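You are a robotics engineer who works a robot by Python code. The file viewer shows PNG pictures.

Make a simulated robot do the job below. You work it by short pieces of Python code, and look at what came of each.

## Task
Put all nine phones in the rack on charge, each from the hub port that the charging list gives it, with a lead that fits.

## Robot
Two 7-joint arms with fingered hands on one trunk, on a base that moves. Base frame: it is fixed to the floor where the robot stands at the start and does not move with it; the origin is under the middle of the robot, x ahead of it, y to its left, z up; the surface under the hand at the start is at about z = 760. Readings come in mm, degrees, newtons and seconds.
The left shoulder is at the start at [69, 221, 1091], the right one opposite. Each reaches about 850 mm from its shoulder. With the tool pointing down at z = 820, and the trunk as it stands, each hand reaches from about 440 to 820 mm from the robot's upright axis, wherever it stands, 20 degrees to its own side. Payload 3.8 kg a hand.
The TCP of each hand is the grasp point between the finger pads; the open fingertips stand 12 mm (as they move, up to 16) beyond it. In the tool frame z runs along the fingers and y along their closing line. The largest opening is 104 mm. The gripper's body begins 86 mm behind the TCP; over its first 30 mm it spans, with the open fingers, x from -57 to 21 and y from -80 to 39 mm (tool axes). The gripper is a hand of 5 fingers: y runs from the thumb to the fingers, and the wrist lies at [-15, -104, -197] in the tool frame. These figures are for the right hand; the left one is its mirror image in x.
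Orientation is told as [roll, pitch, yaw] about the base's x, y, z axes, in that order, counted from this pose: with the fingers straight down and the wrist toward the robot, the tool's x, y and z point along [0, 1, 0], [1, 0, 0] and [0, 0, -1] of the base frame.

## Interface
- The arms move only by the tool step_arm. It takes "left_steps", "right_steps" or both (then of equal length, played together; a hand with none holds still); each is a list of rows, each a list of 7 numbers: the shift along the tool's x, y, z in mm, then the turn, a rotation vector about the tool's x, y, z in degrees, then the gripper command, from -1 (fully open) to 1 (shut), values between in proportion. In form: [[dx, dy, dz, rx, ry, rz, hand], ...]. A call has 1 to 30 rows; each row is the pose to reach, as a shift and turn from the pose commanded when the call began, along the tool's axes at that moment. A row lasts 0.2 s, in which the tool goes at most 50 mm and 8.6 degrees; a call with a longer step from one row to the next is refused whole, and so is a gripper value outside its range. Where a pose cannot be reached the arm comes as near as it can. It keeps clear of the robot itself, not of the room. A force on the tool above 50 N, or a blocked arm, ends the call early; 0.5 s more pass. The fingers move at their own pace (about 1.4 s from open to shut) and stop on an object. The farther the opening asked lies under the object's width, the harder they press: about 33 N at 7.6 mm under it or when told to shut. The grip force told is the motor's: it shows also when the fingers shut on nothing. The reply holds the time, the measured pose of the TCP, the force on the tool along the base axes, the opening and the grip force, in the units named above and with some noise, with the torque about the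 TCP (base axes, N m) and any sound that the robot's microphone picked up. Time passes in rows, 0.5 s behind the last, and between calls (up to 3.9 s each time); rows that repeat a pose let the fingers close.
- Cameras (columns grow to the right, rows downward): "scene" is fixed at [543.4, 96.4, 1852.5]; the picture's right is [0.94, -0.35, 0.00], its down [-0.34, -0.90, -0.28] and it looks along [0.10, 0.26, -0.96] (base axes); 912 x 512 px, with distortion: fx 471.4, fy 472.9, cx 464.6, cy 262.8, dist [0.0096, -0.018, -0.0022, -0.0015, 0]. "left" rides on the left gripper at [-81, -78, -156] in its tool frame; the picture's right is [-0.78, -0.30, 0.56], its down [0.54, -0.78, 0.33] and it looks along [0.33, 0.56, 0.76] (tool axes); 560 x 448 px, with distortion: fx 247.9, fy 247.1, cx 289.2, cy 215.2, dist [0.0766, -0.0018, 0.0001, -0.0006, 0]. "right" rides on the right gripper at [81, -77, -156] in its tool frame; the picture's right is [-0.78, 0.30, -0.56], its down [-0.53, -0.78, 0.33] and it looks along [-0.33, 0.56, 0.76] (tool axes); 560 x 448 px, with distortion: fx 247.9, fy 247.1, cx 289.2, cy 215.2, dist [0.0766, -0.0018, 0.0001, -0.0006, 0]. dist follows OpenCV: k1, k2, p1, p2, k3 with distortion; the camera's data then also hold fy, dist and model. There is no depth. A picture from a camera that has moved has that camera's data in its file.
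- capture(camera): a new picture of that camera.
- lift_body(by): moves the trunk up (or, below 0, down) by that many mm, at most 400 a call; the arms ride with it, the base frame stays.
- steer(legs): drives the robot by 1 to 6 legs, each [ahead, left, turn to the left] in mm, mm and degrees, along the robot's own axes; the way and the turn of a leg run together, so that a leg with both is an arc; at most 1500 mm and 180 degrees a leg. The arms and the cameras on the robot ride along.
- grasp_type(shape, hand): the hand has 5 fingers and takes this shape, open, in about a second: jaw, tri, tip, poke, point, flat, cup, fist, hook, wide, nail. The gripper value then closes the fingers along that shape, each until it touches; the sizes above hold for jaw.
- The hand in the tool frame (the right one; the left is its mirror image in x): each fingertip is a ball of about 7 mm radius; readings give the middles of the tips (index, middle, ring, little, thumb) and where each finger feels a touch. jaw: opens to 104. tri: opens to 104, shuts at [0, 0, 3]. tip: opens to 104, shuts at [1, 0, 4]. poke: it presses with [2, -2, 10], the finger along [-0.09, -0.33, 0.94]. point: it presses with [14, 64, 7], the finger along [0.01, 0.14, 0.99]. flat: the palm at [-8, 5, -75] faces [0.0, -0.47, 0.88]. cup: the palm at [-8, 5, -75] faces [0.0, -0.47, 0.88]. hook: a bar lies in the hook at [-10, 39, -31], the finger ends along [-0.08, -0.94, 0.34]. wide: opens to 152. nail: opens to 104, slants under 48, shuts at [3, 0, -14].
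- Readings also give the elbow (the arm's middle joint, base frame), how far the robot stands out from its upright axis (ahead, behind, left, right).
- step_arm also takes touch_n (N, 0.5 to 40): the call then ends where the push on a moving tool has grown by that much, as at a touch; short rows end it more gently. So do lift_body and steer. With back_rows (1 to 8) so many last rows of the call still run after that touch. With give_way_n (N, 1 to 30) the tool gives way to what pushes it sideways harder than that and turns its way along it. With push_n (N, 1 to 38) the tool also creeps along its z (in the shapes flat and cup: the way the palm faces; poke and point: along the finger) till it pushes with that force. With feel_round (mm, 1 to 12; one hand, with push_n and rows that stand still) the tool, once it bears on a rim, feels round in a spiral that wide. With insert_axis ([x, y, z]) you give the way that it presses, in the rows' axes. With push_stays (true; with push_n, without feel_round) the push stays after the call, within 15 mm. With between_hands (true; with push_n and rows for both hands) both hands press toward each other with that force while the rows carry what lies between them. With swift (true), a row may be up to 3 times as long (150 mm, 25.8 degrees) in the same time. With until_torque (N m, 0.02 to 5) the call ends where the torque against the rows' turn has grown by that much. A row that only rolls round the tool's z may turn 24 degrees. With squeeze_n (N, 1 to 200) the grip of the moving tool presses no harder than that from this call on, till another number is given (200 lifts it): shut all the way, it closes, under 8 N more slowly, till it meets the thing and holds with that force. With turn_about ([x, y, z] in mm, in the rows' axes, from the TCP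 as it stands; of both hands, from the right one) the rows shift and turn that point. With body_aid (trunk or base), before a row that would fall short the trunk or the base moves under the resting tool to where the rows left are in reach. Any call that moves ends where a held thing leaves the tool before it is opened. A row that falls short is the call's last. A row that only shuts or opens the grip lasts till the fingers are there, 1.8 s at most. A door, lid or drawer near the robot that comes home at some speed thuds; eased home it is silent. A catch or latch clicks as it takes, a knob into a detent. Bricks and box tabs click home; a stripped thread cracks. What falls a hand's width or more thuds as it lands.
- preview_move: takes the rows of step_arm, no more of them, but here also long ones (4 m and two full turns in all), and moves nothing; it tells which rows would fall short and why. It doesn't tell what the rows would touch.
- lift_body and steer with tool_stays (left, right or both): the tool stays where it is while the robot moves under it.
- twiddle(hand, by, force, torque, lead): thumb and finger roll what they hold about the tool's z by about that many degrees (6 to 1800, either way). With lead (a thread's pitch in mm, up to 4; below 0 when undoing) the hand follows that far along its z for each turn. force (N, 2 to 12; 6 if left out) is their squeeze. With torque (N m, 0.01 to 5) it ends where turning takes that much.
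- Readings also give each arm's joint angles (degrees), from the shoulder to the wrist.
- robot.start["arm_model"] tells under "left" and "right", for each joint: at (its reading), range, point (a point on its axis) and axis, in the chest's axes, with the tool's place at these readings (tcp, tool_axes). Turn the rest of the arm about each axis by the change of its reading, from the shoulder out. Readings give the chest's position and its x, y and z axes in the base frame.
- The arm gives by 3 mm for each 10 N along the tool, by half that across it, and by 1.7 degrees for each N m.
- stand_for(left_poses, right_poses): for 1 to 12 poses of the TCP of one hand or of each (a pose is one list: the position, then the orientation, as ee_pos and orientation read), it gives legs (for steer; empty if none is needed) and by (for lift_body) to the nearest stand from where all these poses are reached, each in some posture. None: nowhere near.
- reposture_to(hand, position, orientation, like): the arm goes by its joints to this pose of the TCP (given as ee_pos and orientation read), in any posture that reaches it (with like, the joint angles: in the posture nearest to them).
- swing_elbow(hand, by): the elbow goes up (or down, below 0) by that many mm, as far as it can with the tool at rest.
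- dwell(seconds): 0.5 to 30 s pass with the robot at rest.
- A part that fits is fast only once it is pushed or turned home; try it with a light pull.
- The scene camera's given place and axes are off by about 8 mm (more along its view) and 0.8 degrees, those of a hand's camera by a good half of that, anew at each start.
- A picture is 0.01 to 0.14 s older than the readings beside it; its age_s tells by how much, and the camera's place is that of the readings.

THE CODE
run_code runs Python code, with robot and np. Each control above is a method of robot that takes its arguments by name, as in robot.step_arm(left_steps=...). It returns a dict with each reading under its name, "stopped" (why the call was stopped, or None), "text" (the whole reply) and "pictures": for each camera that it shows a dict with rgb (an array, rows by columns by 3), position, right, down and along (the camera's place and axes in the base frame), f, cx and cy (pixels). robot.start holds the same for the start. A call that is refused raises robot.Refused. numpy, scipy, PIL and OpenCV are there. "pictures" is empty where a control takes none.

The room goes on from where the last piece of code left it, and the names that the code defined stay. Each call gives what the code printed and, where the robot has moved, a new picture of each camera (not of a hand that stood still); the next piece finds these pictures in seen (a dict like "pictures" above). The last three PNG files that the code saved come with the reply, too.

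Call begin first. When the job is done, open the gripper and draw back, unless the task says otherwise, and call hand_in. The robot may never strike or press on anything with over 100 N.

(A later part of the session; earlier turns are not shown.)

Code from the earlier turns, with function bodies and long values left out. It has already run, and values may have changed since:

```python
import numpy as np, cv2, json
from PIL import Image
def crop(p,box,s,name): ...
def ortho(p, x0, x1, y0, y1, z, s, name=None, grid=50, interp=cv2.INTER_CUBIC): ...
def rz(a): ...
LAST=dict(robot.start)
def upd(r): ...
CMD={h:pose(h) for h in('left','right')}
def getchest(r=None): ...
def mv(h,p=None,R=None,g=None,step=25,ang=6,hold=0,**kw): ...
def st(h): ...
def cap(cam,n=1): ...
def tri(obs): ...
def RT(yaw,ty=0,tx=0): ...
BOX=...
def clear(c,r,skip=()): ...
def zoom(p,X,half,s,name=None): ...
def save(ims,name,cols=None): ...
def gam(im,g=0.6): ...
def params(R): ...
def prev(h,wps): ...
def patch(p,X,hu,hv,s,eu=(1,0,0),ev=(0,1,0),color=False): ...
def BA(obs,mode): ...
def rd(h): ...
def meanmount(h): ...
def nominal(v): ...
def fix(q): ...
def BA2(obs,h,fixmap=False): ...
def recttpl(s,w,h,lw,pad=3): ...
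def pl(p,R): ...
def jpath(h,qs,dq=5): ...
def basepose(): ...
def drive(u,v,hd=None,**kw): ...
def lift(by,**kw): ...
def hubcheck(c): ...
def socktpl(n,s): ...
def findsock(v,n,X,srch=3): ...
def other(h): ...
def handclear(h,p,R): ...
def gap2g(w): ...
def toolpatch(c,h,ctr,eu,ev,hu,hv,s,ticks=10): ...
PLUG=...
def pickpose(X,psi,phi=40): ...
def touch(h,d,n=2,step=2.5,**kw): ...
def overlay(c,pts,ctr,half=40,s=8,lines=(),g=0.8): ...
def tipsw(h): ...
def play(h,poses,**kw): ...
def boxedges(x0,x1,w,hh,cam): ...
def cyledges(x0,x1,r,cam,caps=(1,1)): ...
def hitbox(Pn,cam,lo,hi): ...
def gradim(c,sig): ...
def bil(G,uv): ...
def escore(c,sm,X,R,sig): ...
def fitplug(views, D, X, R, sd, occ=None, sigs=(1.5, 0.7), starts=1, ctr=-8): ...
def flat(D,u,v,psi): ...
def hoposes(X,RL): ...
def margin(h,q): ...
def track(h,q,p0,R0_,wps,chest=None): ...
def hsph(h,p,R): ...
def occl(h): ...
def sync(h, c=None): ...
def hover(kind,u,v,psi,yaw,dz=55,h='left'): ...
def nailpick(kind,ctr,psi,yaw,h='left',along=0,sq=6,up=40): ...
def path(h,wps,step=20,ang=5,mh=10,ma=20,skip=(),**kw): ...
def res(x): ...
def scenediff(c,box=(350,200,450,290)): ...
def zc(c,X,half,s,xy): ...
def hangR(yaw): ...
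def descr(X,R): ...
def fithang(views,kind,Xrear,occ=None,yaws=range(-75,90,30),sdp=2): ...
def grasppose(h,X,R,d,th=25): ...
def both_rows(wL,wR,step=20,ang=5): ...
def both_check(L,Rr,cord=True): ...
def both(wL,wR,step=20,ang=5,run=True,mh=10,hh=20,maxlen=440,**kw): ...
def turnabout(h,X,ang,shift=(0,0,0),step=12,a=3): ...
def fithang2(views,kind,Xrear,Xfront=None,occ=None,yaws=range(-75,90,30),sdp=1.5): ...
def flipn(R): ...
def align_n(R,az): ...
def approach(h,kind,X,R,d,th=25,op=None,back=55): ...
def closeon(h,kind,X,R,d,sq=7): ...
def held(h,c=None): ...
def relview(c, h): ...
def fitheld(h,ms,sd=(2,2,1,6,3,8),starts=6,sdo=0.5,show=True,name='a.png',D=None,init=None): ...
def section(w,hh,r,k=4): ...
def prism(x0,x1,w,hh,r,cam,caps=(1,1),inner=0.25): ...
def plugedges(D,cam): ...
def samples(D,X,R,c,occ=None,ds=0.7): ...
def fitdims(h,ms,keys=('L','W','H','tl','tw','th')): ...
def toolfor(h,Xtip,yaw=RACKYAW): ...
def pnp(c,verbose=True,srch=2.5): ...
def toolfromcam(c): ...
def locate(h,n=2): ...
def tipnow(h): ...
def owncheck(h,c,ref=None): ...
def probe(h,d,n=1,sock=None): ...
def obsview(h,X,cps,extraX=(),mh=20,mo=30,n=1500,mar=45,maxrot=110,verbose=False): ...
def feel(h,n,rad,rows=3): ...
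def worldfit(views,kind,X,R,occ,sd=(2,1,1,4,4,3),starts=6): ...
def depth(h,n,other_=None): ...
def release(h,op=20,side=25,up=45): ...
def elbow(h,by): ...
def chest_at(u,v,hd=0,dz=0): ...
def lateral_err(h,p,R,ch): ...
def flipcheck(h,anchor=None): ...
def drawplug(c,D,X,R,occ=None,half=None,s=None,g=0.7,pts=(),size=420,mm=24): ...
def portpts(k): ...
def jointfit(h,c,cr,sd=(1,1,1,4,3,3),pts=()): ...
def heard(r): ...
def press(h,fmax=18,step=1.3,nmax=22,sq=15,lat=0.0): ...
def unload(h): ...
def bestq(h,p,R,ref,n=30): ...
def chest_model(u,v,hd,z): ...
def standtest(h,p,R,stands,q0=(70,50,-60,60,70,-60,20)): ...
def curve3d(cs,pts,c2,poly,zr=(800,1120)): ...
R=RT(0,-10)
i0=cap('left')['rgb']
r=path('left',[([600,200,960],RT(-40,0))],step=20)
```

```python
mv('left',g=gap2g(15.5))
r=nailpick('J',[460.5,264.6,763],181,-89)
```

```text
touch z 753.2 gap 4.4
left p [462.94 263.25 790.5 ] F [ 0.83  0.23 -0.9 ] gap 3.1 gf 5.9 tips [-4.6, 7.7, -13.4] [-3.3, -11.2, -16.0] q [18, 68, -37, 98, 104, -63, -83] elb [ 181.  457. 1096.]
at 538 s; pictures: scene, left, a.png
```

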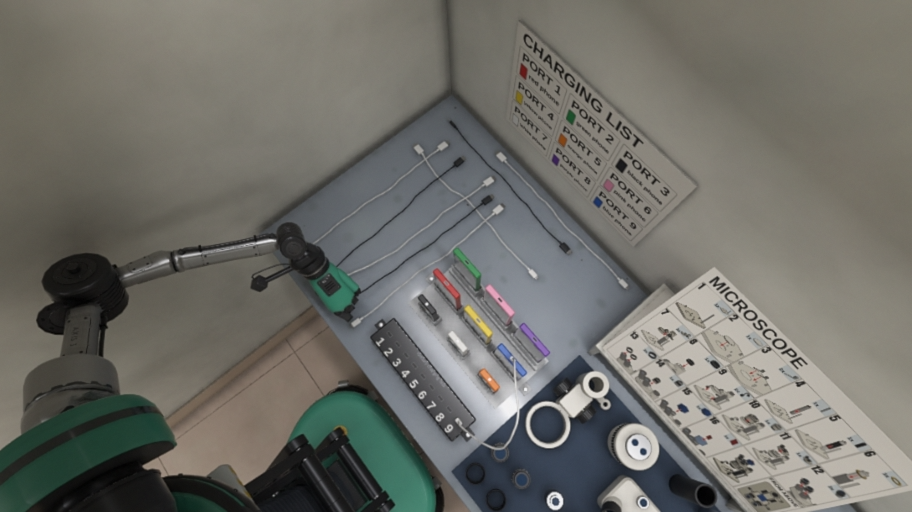

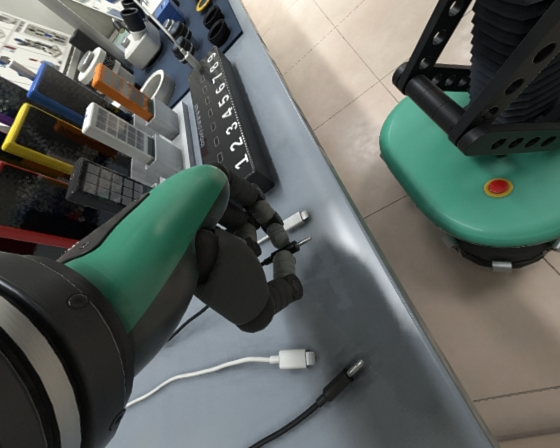

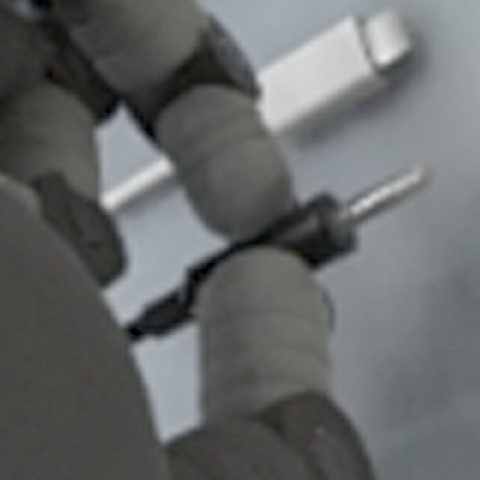

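```python
import inspect
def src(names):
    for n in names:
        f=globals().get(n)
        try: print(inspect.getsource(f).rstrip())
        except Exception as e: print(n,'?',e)
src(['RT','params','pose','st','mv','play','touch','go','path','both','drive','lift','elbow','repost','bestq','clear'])
```

```text
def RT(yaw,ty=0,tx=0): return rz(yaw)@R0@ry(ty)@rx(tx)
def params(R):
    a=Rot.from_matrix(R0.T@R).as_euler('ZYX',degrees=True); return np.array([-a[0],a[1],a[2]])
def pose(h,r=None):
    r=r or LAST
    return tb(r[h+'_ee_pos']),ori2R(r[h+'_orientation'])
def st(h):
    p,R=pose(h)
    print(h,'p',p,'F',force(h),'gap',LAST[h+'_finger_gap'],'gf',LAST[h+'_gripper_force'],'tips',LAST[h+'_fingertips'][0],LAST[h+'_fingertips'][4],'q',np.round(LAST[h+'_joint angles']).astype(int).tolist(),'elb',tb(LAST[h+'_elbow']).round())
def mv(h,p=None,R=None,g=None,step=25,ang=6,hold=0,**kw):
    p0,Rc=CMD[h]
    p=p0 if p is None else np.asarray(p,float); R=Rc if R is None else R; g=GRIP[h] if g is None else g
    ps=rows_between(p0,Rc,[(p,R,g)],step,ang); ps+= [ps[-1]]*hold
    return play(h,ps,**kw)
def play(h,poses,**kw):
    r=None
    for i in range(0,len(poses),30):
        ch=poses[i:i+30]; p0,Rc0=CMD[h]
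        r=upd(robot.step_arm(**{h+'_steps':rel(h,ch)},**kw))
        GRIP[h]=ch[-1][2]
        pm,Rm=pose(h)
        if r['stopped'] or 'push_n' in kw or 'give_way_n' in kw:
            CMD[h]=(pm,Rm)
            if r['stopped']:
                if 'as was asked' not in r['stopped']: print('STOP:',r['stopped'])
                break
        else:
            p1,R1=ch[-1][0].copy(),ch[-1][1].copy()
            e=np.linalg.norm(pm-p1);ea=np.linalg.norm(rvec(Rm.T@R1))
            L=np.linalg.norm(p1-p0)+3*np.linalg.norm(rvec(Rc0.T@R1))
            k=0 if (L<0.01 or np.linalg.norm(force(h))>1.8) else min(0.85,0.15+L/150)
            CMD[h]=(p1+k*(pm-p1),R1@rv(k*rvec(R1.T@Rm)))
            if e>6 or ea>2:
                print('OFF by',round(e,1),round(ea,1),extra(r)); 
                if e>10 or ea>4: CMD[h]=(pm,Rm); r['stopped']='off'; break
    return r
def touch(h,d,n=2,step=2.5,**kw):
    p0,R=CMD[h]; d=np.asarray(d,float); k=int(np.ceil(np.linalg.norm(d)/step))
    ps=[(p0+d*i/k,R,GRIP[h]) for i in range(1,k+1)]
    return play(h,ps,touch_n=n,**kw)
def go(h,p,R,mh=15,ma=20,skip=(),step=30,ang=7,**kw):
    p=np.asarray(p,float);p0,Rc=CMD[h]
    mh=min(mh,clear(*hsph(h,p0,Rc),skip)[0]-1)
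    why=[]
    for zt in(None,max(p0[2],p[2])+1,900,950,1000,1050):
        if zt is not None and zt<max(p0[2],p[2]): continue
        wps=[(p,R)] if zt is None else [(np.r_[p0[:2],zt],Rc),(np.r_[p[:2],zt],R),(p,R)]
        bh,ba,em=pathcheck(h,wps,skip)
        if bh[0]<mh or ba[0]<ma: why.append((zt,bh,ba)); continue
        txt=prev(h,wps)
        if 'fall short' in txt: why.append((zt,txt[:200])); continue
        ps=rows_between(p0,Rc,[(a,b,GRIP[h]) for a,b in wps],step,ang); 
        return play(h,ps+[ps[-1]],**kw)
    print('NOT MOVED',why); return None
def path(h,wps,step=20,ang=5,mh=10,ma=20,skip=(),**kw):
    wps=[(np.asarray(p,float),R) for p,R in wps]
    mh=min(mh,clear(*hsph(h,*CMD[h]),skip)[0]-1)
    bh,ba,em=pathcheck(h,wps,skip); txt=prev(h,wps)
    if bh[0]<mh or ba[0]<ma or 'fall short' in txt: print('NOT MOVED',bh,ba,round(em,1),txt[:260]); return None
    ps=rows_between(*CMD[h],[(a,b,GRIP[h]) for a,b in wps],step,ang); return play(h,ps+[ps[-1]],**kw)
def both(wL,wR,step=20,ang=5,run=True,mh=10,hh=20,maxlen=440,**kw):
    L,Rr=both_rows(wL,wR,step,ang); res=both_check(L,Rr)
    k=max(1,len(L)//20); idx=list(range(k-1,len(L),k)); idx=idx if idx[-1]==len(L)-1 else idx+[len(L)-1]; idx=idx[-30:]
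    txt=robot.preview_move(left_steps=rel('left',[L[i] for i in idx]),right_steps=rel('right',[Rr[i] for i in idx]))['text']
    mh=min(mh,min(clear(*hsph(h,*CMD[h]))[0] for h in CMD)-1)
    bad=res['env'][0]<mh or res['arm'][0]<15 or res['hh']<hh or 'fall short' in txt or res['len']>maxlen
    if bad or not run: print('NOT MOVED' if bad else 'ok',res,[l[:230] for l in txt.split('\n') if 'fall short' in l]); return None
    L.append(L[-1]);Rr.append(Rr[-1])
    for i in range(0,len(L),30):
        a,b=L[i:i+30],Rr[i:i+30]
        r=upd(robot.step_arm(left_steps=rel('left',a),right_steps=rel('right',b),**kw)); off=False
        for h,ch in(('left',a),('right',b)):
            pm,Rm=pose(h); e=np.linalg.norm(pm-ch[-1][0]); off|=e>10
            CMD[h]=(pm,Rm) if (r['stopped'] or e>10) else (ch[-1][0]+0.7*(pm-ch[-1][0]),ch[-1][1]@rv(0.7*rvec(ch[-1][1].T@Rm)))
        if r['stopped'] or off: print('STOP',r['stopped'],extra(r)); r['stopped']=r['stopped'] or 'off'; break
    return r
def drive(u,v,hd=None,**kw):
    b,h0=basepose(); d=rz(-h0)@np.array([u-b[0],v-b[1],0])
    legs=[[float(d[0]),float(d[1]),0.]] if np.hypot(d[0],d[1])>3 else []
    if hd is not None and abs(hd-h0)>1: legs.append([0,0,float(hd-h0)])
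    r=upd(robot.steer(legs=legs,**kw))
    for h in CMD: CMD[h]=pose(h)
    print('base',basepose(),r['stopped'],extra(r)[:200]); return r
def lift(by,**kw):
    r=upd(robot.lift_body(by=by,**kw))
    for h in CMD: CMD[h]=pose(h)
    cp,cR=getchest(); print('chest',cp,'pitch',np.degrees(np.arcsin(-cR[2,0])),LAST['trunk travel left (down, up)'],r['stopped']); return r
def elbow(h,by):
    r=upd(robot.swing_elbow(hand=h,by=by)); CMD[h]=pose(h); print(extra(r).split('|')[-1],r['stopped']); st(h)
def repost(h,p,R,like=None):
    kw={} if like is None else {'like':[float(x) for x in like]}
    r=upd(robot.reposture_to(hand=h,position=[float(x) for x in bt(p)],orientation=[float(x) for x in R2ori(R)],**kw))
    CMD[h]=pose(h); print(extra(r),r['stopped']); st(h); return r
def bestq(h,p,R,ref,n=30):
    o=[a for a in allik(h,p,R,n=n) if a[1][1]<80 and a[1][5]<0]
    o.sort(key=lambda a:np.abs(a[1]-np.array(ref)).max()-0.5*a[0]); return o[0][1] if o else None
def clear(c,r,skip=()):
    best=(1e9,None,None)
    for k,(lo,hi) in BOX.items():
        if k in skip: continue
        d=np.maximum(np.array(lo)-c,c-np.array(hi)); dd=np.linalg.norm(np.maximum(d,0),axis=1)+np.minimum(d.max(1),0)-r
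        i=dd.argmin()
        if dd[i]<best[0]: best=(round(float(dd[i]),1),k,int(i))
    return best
at 538 s; pictures: none, as the robot has not moved
```

```python
cs=cap('scene',2); cl=cap('left',2); st('left'); st('right')
ortho(cs,400,1040,-200,570,762,1.3,'a.png')
Image.fromarray(cl['rgb']).resize((1120,896),Image.BICUBIC).save('b.png')
Image.fromarray(cs['rgb']).save('c.png')
print(basepose(),getchest()[0])
```

```text
left p [462.94 263.25 790.5 ] F [ 0.83  0.23 -0.9 ] gap 3.1 gf 5.9 tips [-4.6, 7.7, -13.4] [-3.3, -11.2, -16.0] q [18, 68, -37, 98, 104, -63, -83] elb [ 181.  457. 1096.]
right p [ 520.3  -329.15 1128.4 ] F [-0.41  0.04  0.8 ] gap 19.9 gf 0.0 tips [-0.3, 17.0, 4.1] [0.0, -18.1, 3.3] q [115, 84, -90, 128, 79, -77, 26] elb [ 171. -540. 1232.]
(array([ 91.15, -32.  ]), -0.5) [  83.05  -30.59 1215.  ]
at 538 s; pictures: a.png, b.png, c.png
```

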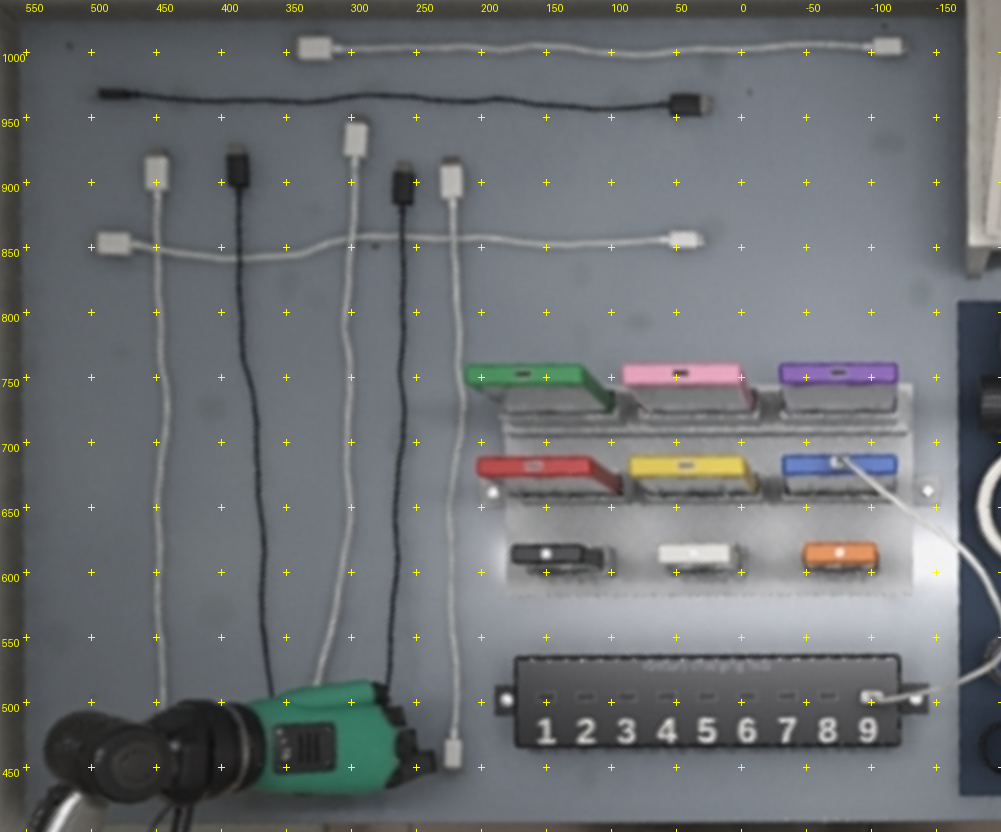

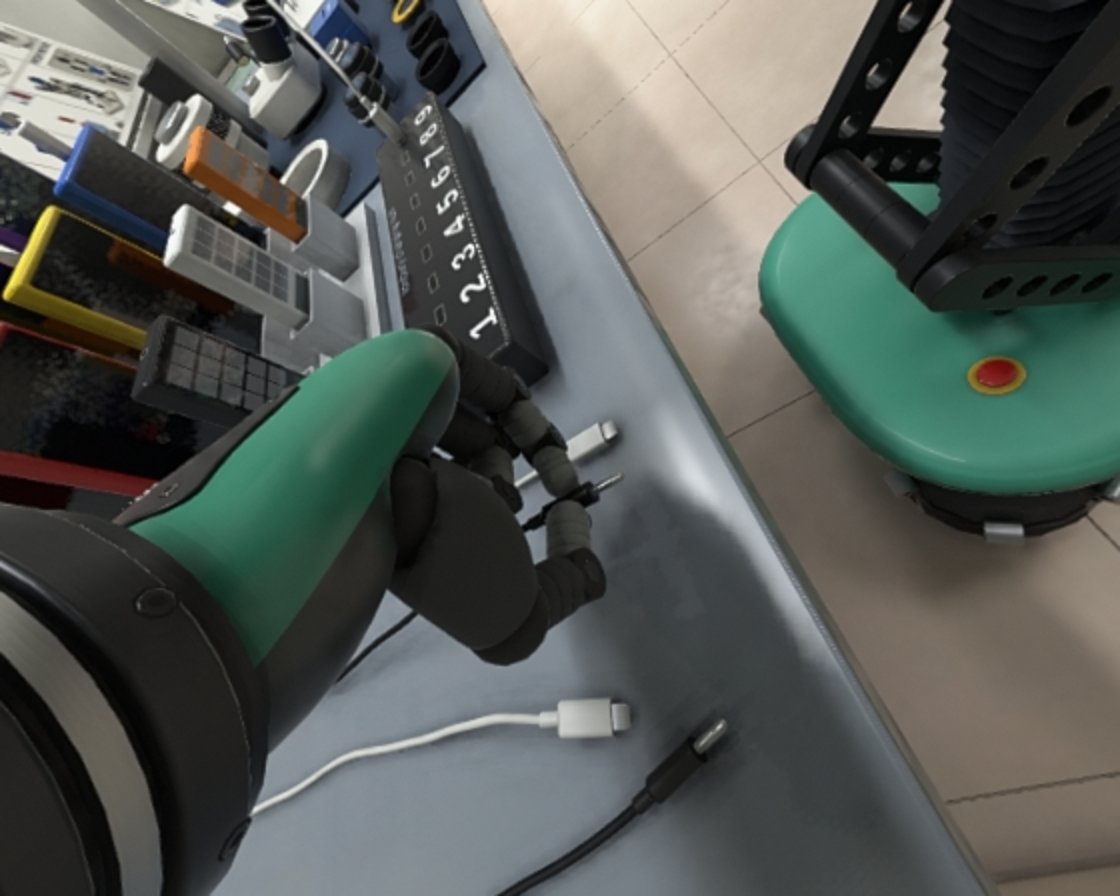

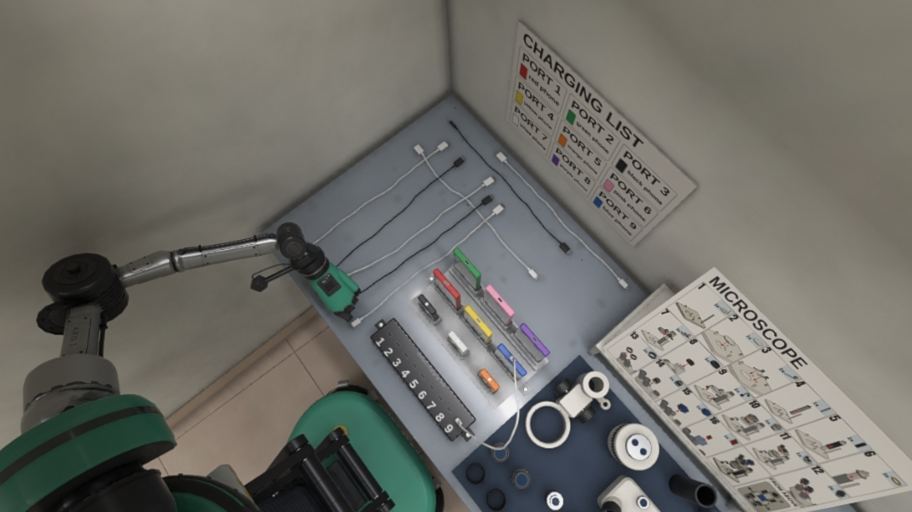

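```python
cl=cap('left',6)
a=gam(patch(cl,[470,363,763.5],30,20,12,color=True)[0],0.7)
b=gam(patch(cl,[458,263,802],30,20,12,color=True)[0],0.7)
c=gam(patch(cl,[495,328,763],30,20,12,color=True)[0],0.7)
save([a,b,c],'a.png')
crop(cl,(250,190,390,400),6,'b.png')
```

```text
at 538 s; pictures: a.png, b.png
```

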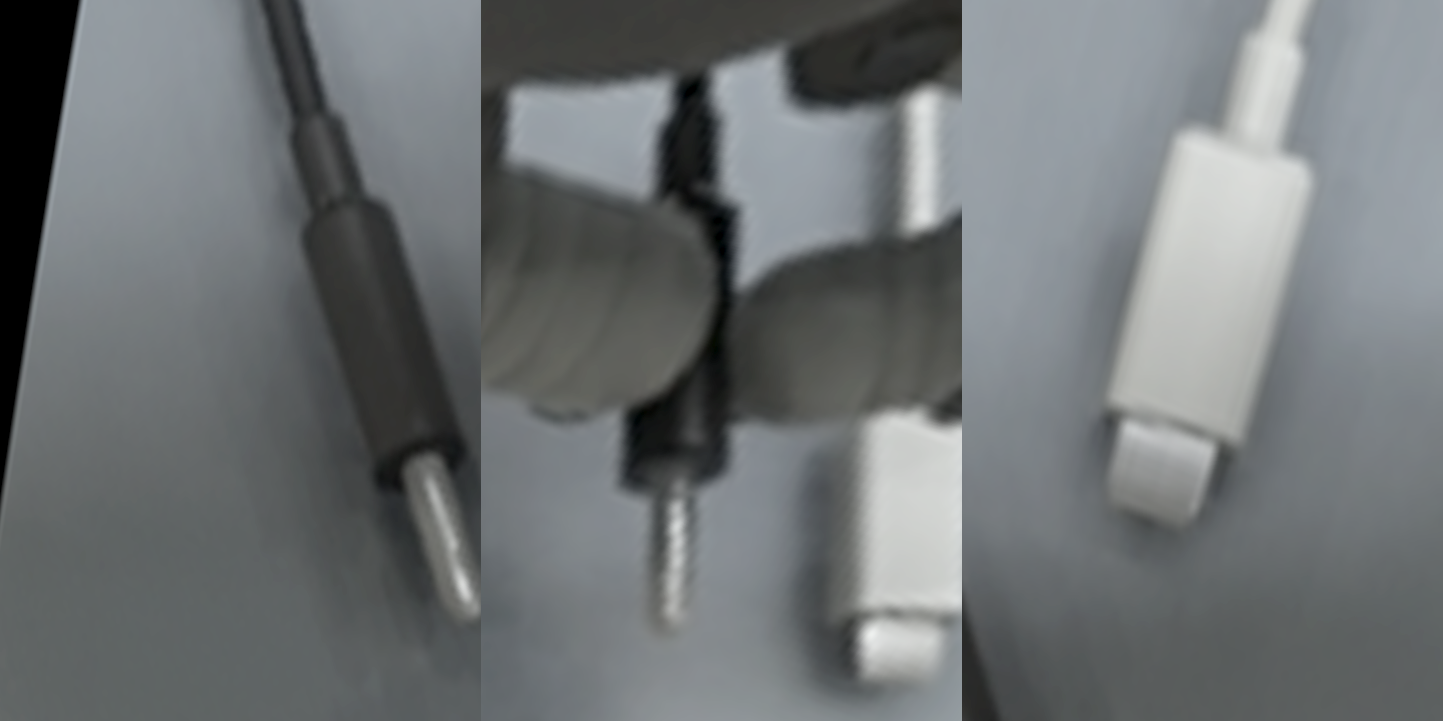

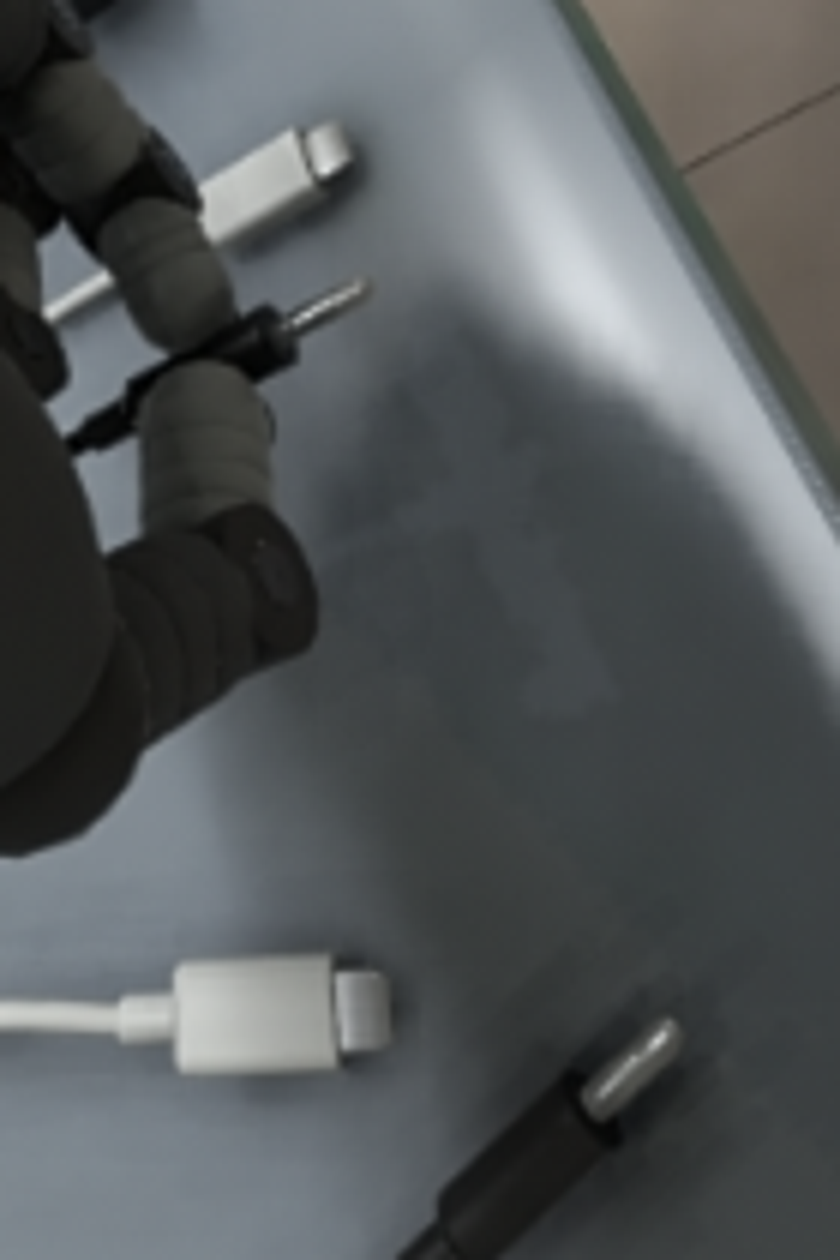

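```python
w=[((480,265,870),RT(-89)),((580,268,1020),RT(-85,5)),((680,270,1140),RT(-80,12)),((690,272,1220),RT(-80,12)),((620,270,1300),RT(-80,5)),((545,260,1350),RT(-80))]
q,m,ba,em,pts=track('left',LAST['left_joint angles'],*CMD['left'],w); print(q.round(),m,ba,em)
print(prev('left',[(np.array(p,float),R) for p,R in w])[:600])
r=path('left',w[:3],step=14)
st('left')
```

```text
[ 123.   50.  -72.   62.  124. -112.  -45.] 2.7566053930651293 (25.9, 'lwall', 12) 0.04308792202261505
every row is in reach
left fingertips at the last pose, as now bent (base frame): [[423.0, 420.0, 1363.0], [428.0, 435.0, 1408.0], [442.0, 444.0, 1415.0], [452.0, 451.0, 1420.0], [415.0, 437.0, 1366.0]]
left p [ 680.4   268.99 1139.7 ] F [-0.2  -0.56 -0.8 ] gap 2.7 gf 5.8 tips [-4.7, 6.7, -13.7] [-3.9, -10.8, -14.4] q [79, 44, -36, 65, 90, -97, -66] elb [ 348.  378. 1177.]
at 545 s; pictures: scene, left
```

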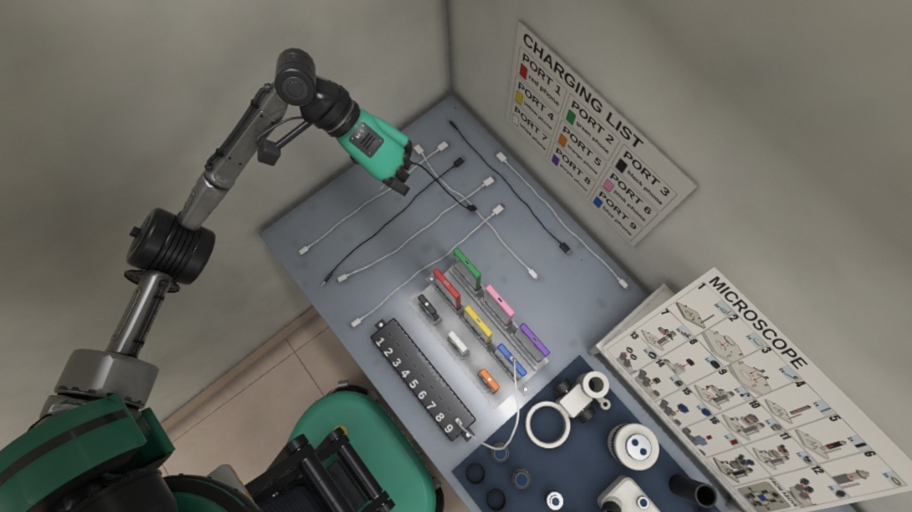

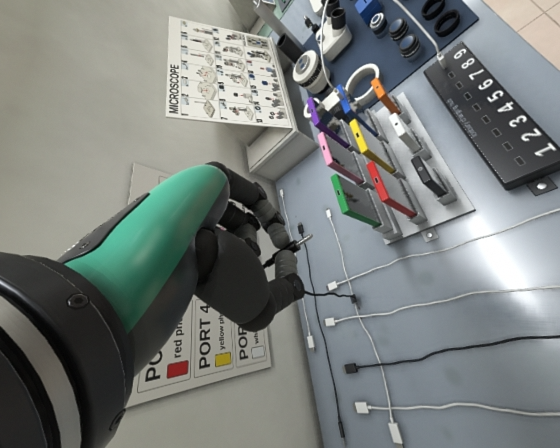

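```python
w=[((690,270,1220),RT(-78,12,-8)),((620,262,1300),RT(-75,5,-15)),((535,245,1345),RT(-72,0,-20))]
q,m,ba,em,pts=track('left',LAST['left_joint angles'],*CMD['left'],w); print(q.round(),m,ba,em)
r=path('left',w,step=12)
upd(robot.dwell(seconds=3))
st('left')
cs=cap('scene'); cl=cap('left',2)
Image.fromarray(cl['rgb']).resize((1120,896),Image.BICUBIC).save('b.png')
```

```text
[  89.   52.  -23.   79.  114. -105.  -28.] 8.335353319732931 (76.4, 'lwall', 7) 0.025914044139013766
left p [ 533.85  244.45 1346.6 ] F [-0.04 -0.41  0.5 ] gap 2.7 gf 5.8 tips [-4.7, 6.7, -13.7] [-3.9, -10.8, -14.4] q [91, 53, -26, 79, 116, -104, -28] elb [ 313.  414. 1222.]
at 554 s; pictures: scene, left, b.png
```

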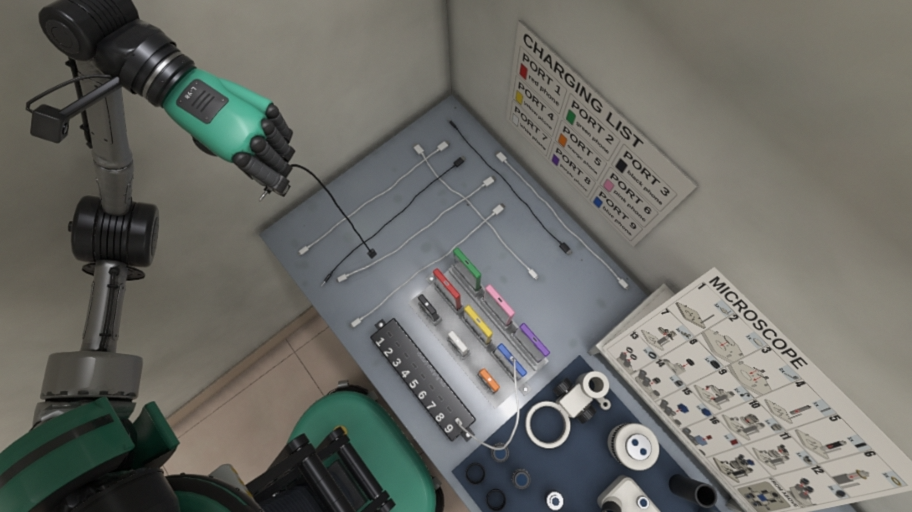

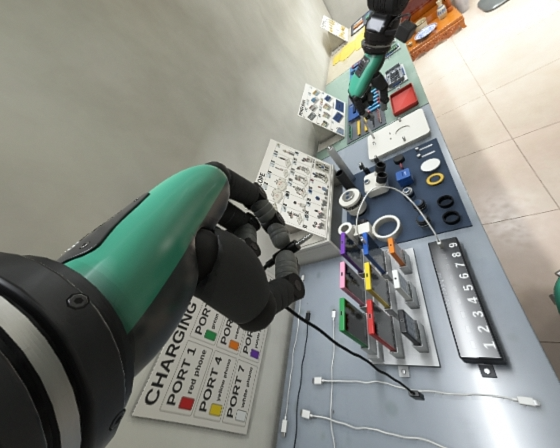

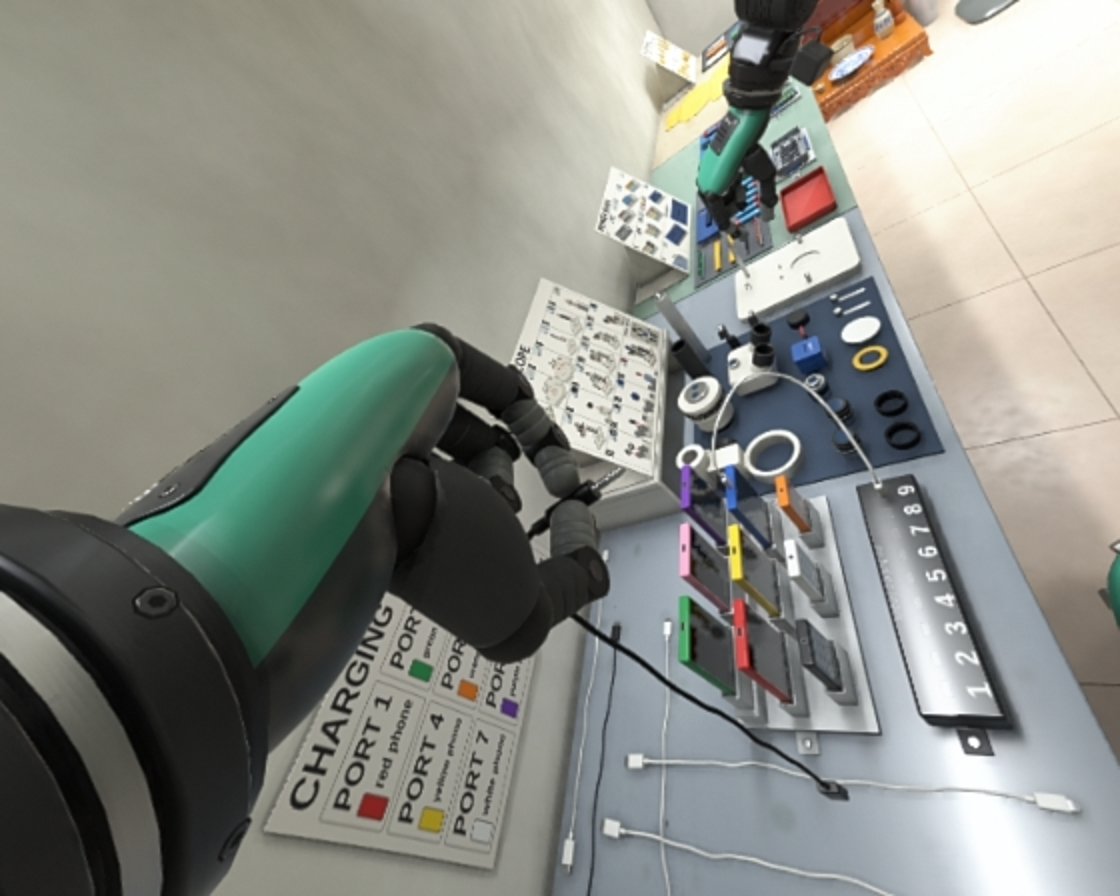

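```python
X0,e=tri([(cs,(372,254)),(cl,(416,395))]); print(X0,e)
BOX['arch']=([500,-215,760],[670,-70,1012])
pv=X0+[-10,-70,45]
r=path('right',[((520,-100,1130),RT(12,10)),((540,60,1090),RT(10,25)),(pv,RT(10,30))],step=30,ang=7)
v1=cap('right',2); st('right')
save([gam(zoom(v1,X0,40,8),0.7)],'a.png')
```

```text
[582.29 261.93 944.4 ] [0.4, 0.5]
right p [573.79 192.55 987.7 ] F [-0.2  -0.56  0.9 ] gap 19.9 gf 0.0 tips [-0.3, 17.0, 4.1] [0.0, -18.1, 3.3] q [92, 6, -96, 88, 52, -51, 98] elb [ 415. -252. 1190.]
at 558 s; pictures: scene, right, a.png
```

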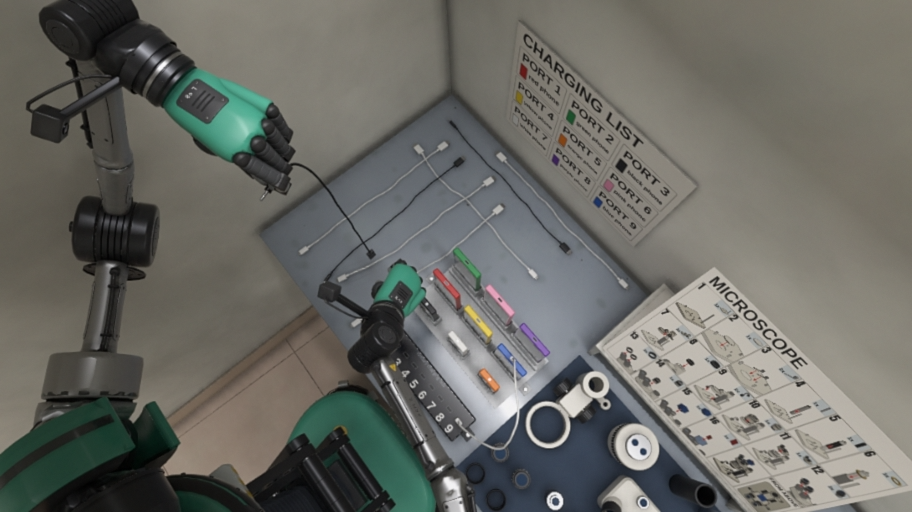

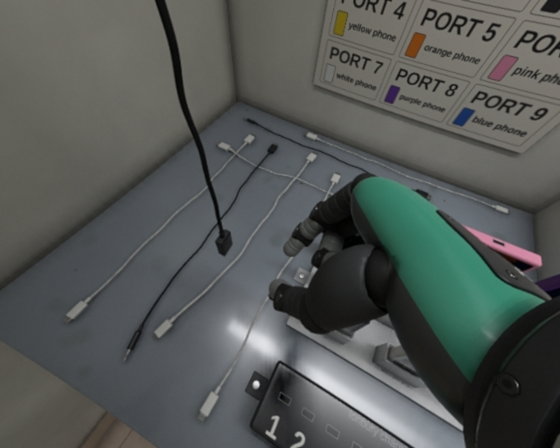

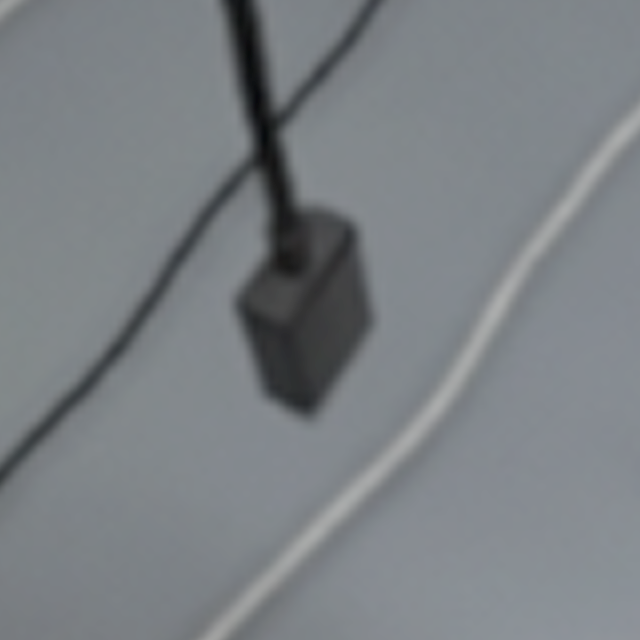

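```python
r=path('right',[(X0+[10,-80,30],RT(40,-10,-30))],step=20,ang=6)
v2=cap('right',2); st('right')
save([gam(zoom(v2,X0,40,8),0.7)],'a.png')
```

```text
right p [593.21 181.24 974.  ] F [-0.42 -0.59 -0.2 ] gap 19.9 gf 0.0 tips [-0.3, 17.0, 4.1] [0.0, -18.1, 3.3] q [98, 3, -112, 94, 13, -50, 90] elb [ 415. -239. 1215.]
at 562 s; pictures: scene, right, a.png
```

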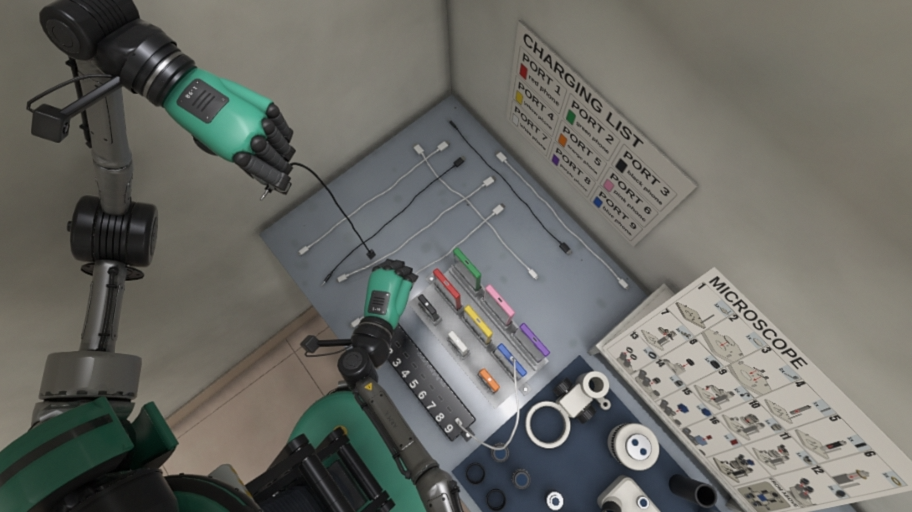

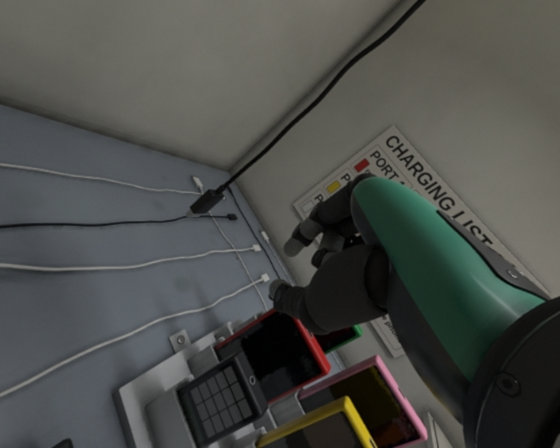

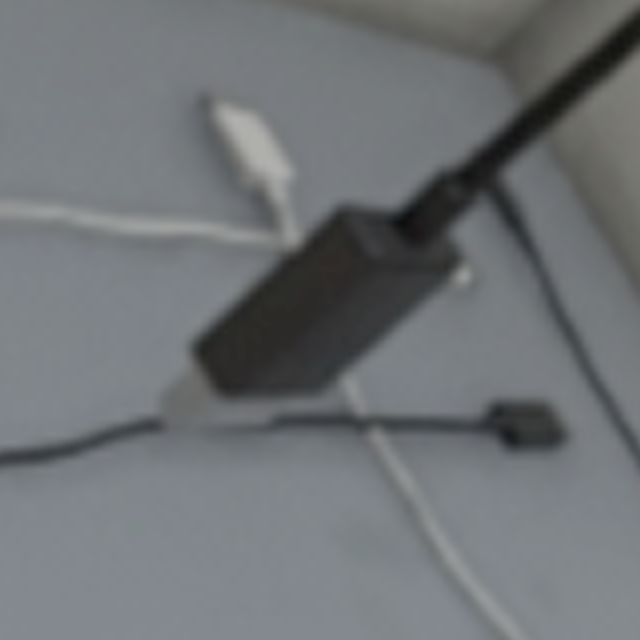

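```python
Xr,e=tri([(v1,zc(v1,X0,40,8,(296,268))),(v2,zc(v2,X0,40,8,(402,236)))]); print(Xr,e)
XA,RA=fithang2([v1,v2],'A',Xr)
save([drawplug(v,PLUG['A'],XA,RA) for v in(v1,v2)],'a.png')
```

```text
[581.34 262.41 958.37] [0.2, 0.2]
[(536, 'yaw -81.5'), (536, 'yaw -81.7'), (536, 'yaw -82.1')]
front [582.2 263.  935.1] axis [ 0.02  0.03 -1.  ] yaw -81.5
at 562 s; pictures: a.png
```

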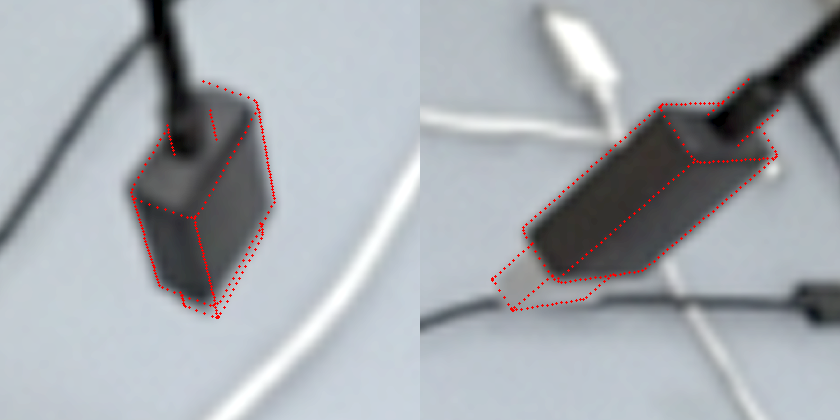

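```python
for az in(98,):
    Rg_=align_n(RA,az)
    pg,Rg=grasppose('right',XA,Rg_,16,25); pre=pg-Rg_[:,1]*55+[0,0,8]
    print(pg,params(Rg),pre)
    w=[(pre+[0,-40,30],Rg),(pre,Rg),(pg,Rg)]
    q,m,ba,em,pts=track('right',LAST['right_joint angles'],*CMD['right'],w); print(q.round(),m,ba,em,clear(*hsph('right',pre,Rg)),clear(*hsph('right',pg,Rg)))
    print(prev('right',w)[:300])
print(robot.start['arm_model']['right'].keys() if isinstance(robot.start['arm_model']['right'],dict) else type(robot.start['arm_model']['right']))
print([j['range'] for j in robot.start['arm_model']['right']['joints']] if 'joints' in robot.start['arm_model']['right'] else robot.start['arm_model']['right'])
```

```text
[583.11 262.97 954.07] [99.23 23.6  -1.77] [637.5  271.08 963.41]
[ 84. -21. -85.  26. -59.  64. 130.] 2.0 (96.4, 'arch', 7) 96.5503702907885 (83.8, 'row2', 6) (92.9, 'row2', 6)
right hand would fall short: row 2, 3, 4 (row 2: joint 2 at its end (1 is at the shoulder); short by 25.0 mm and 25.0 degrees; no clear posture reaches the last pose from here; it does with the base 71.0 mm ahead and 71.0 to the left and the trunk moved by -150.0; with body_aid the robot looks for a
dict_keys(['at', 'range', 'point', 'axis', 'slides', 'tcp', 'tool_axes'])
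{'at': [99.24, 9.73, -68.93, 106.49, -126.11, 110.34, -97.4], 'range': [[-66.0, 170.0], [-23.0, 147.0], [-147.0, 147.0], [2.0, 144.0], [-164.0, 164.0], [-115.0, 115.0], [-172.0, 172.0]], 'point': [[39.7, -152.2, 0.2], [39.7, -221.3, 0.2], [124.9, -236.1, 14.1], [326.7, -243.4, 57.7], [335.9, -142.9, 99.0], [295.3, 64.5, 170.3], [336.7, 64.5, 134.1]], 'axis': [[0.0, -1.0, -0.0001], [0.1609, 0.0002, -0.987], [0.9728, -0.169, 0.1585], [-0.2101, -0.3545, 0.9112], [-0.1824, 0.9298, 0.3197], [-0.6522, 0.1289, -0.747], [0.7533, 0.0001, -0.6577]], 'slides': [False, False, False, False, False, False, False], 'tcp': [438.1, 79.5, -1.3], 'tool_axes': [[0.0, 1.0, 0.0002], [0.9786, -0.0001, 0.2058], [0.2058, 0.0002, -0.9786]]}
at 562 s; pictures: scene
```

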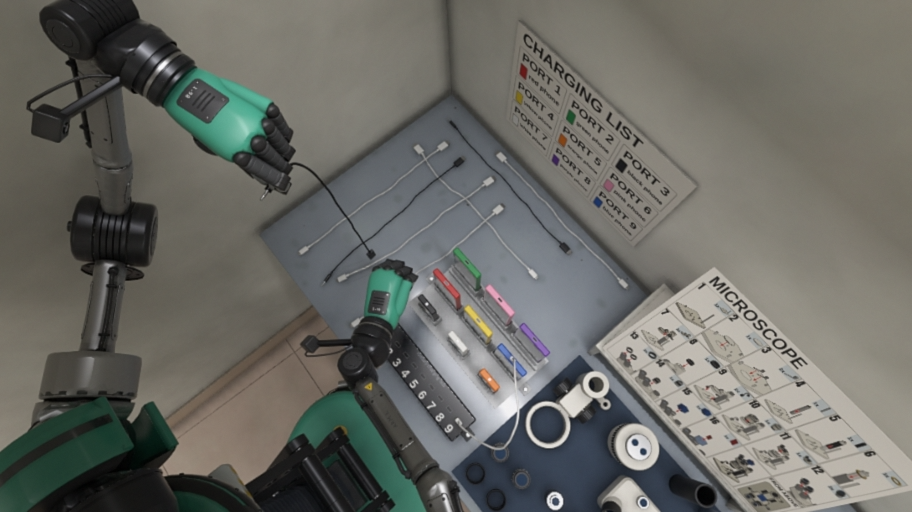

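```python
Xn=np.array([540,235,944.])
r=path('right',[(Xn+[-10,-80,45],RT(10,30))],step=25,ang=7)
p,R=CMD['left']; sh=np.r_[Xn[:2]-X0[:2],0]
w=[(X0+rz(a)@(p-X0)+sh*a/90,rz(a)@R) for a in(15,30,45,60,75,90)]
print(track('left',LAST['left_joint angles'],p,R,w)[:4])
r=turnabout('left',X0,90,sh,step=14,a=4); upd(robot.dwell(seconds=3)); st('left')
cs=cap('scene'); v1=cap('right',2); X0=Xn
save([gam(zoom(v1,X0,40,8),0.7)],'a.png')
```

```text
(array([ 118.37,   51.11,  -63.55,  111.88,   62.68, -110.25,   62.97]), 4.747272674487689, (46.9, 'lwall', 12), 0.024947969886552623)
left p [ 557.81  187.97 1344.8 ] F [-0.41  0.04  0.  ] gap 2.0 gf 5.7 tips [-4.0, 6.7, -14.1] [-2.6, -10.9, -14.9] q [113, 50, -58, 112, 59, -113, 61] elb [ 319.  397. 1288.]
at 573 s; pictures: scene, right, left, a.png
```

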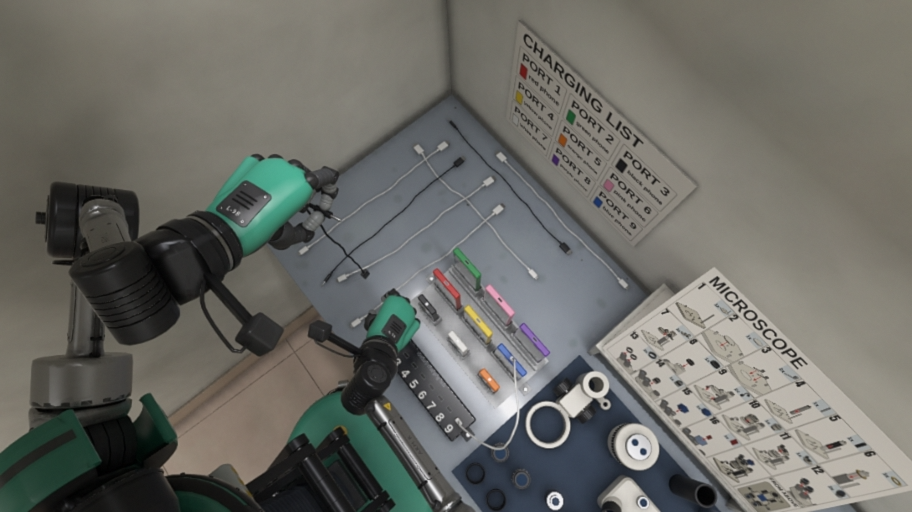

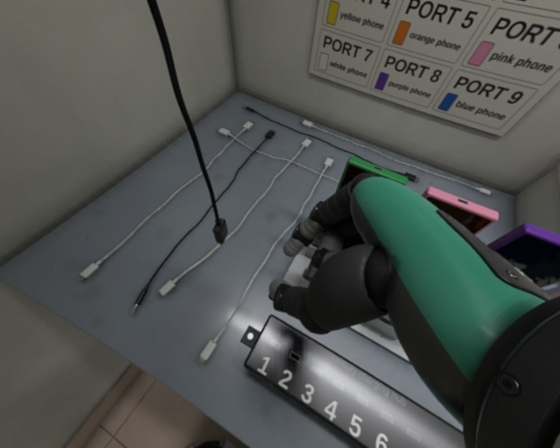

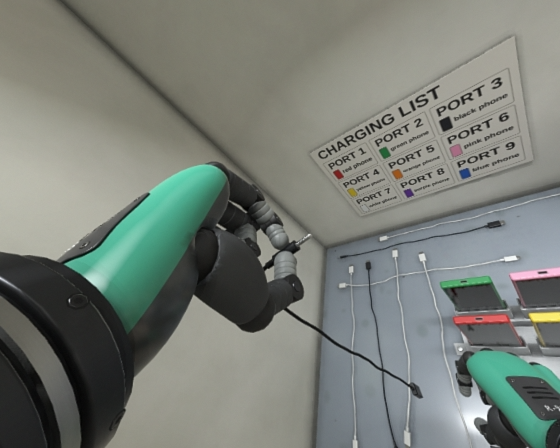

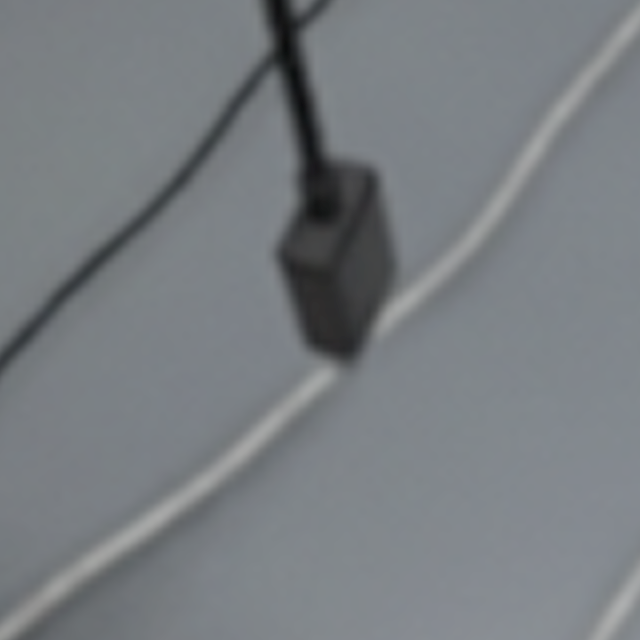

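```python
ims=[]
for i in range(4):
    v=cap('right',1); ims.append(gam(zoom(v,X0,30,6),0.7)); upd(robot.dwell(seconds=4))
save(ims,'a.png')
```

```text
at 589 s; pictures: scene, a.png
```

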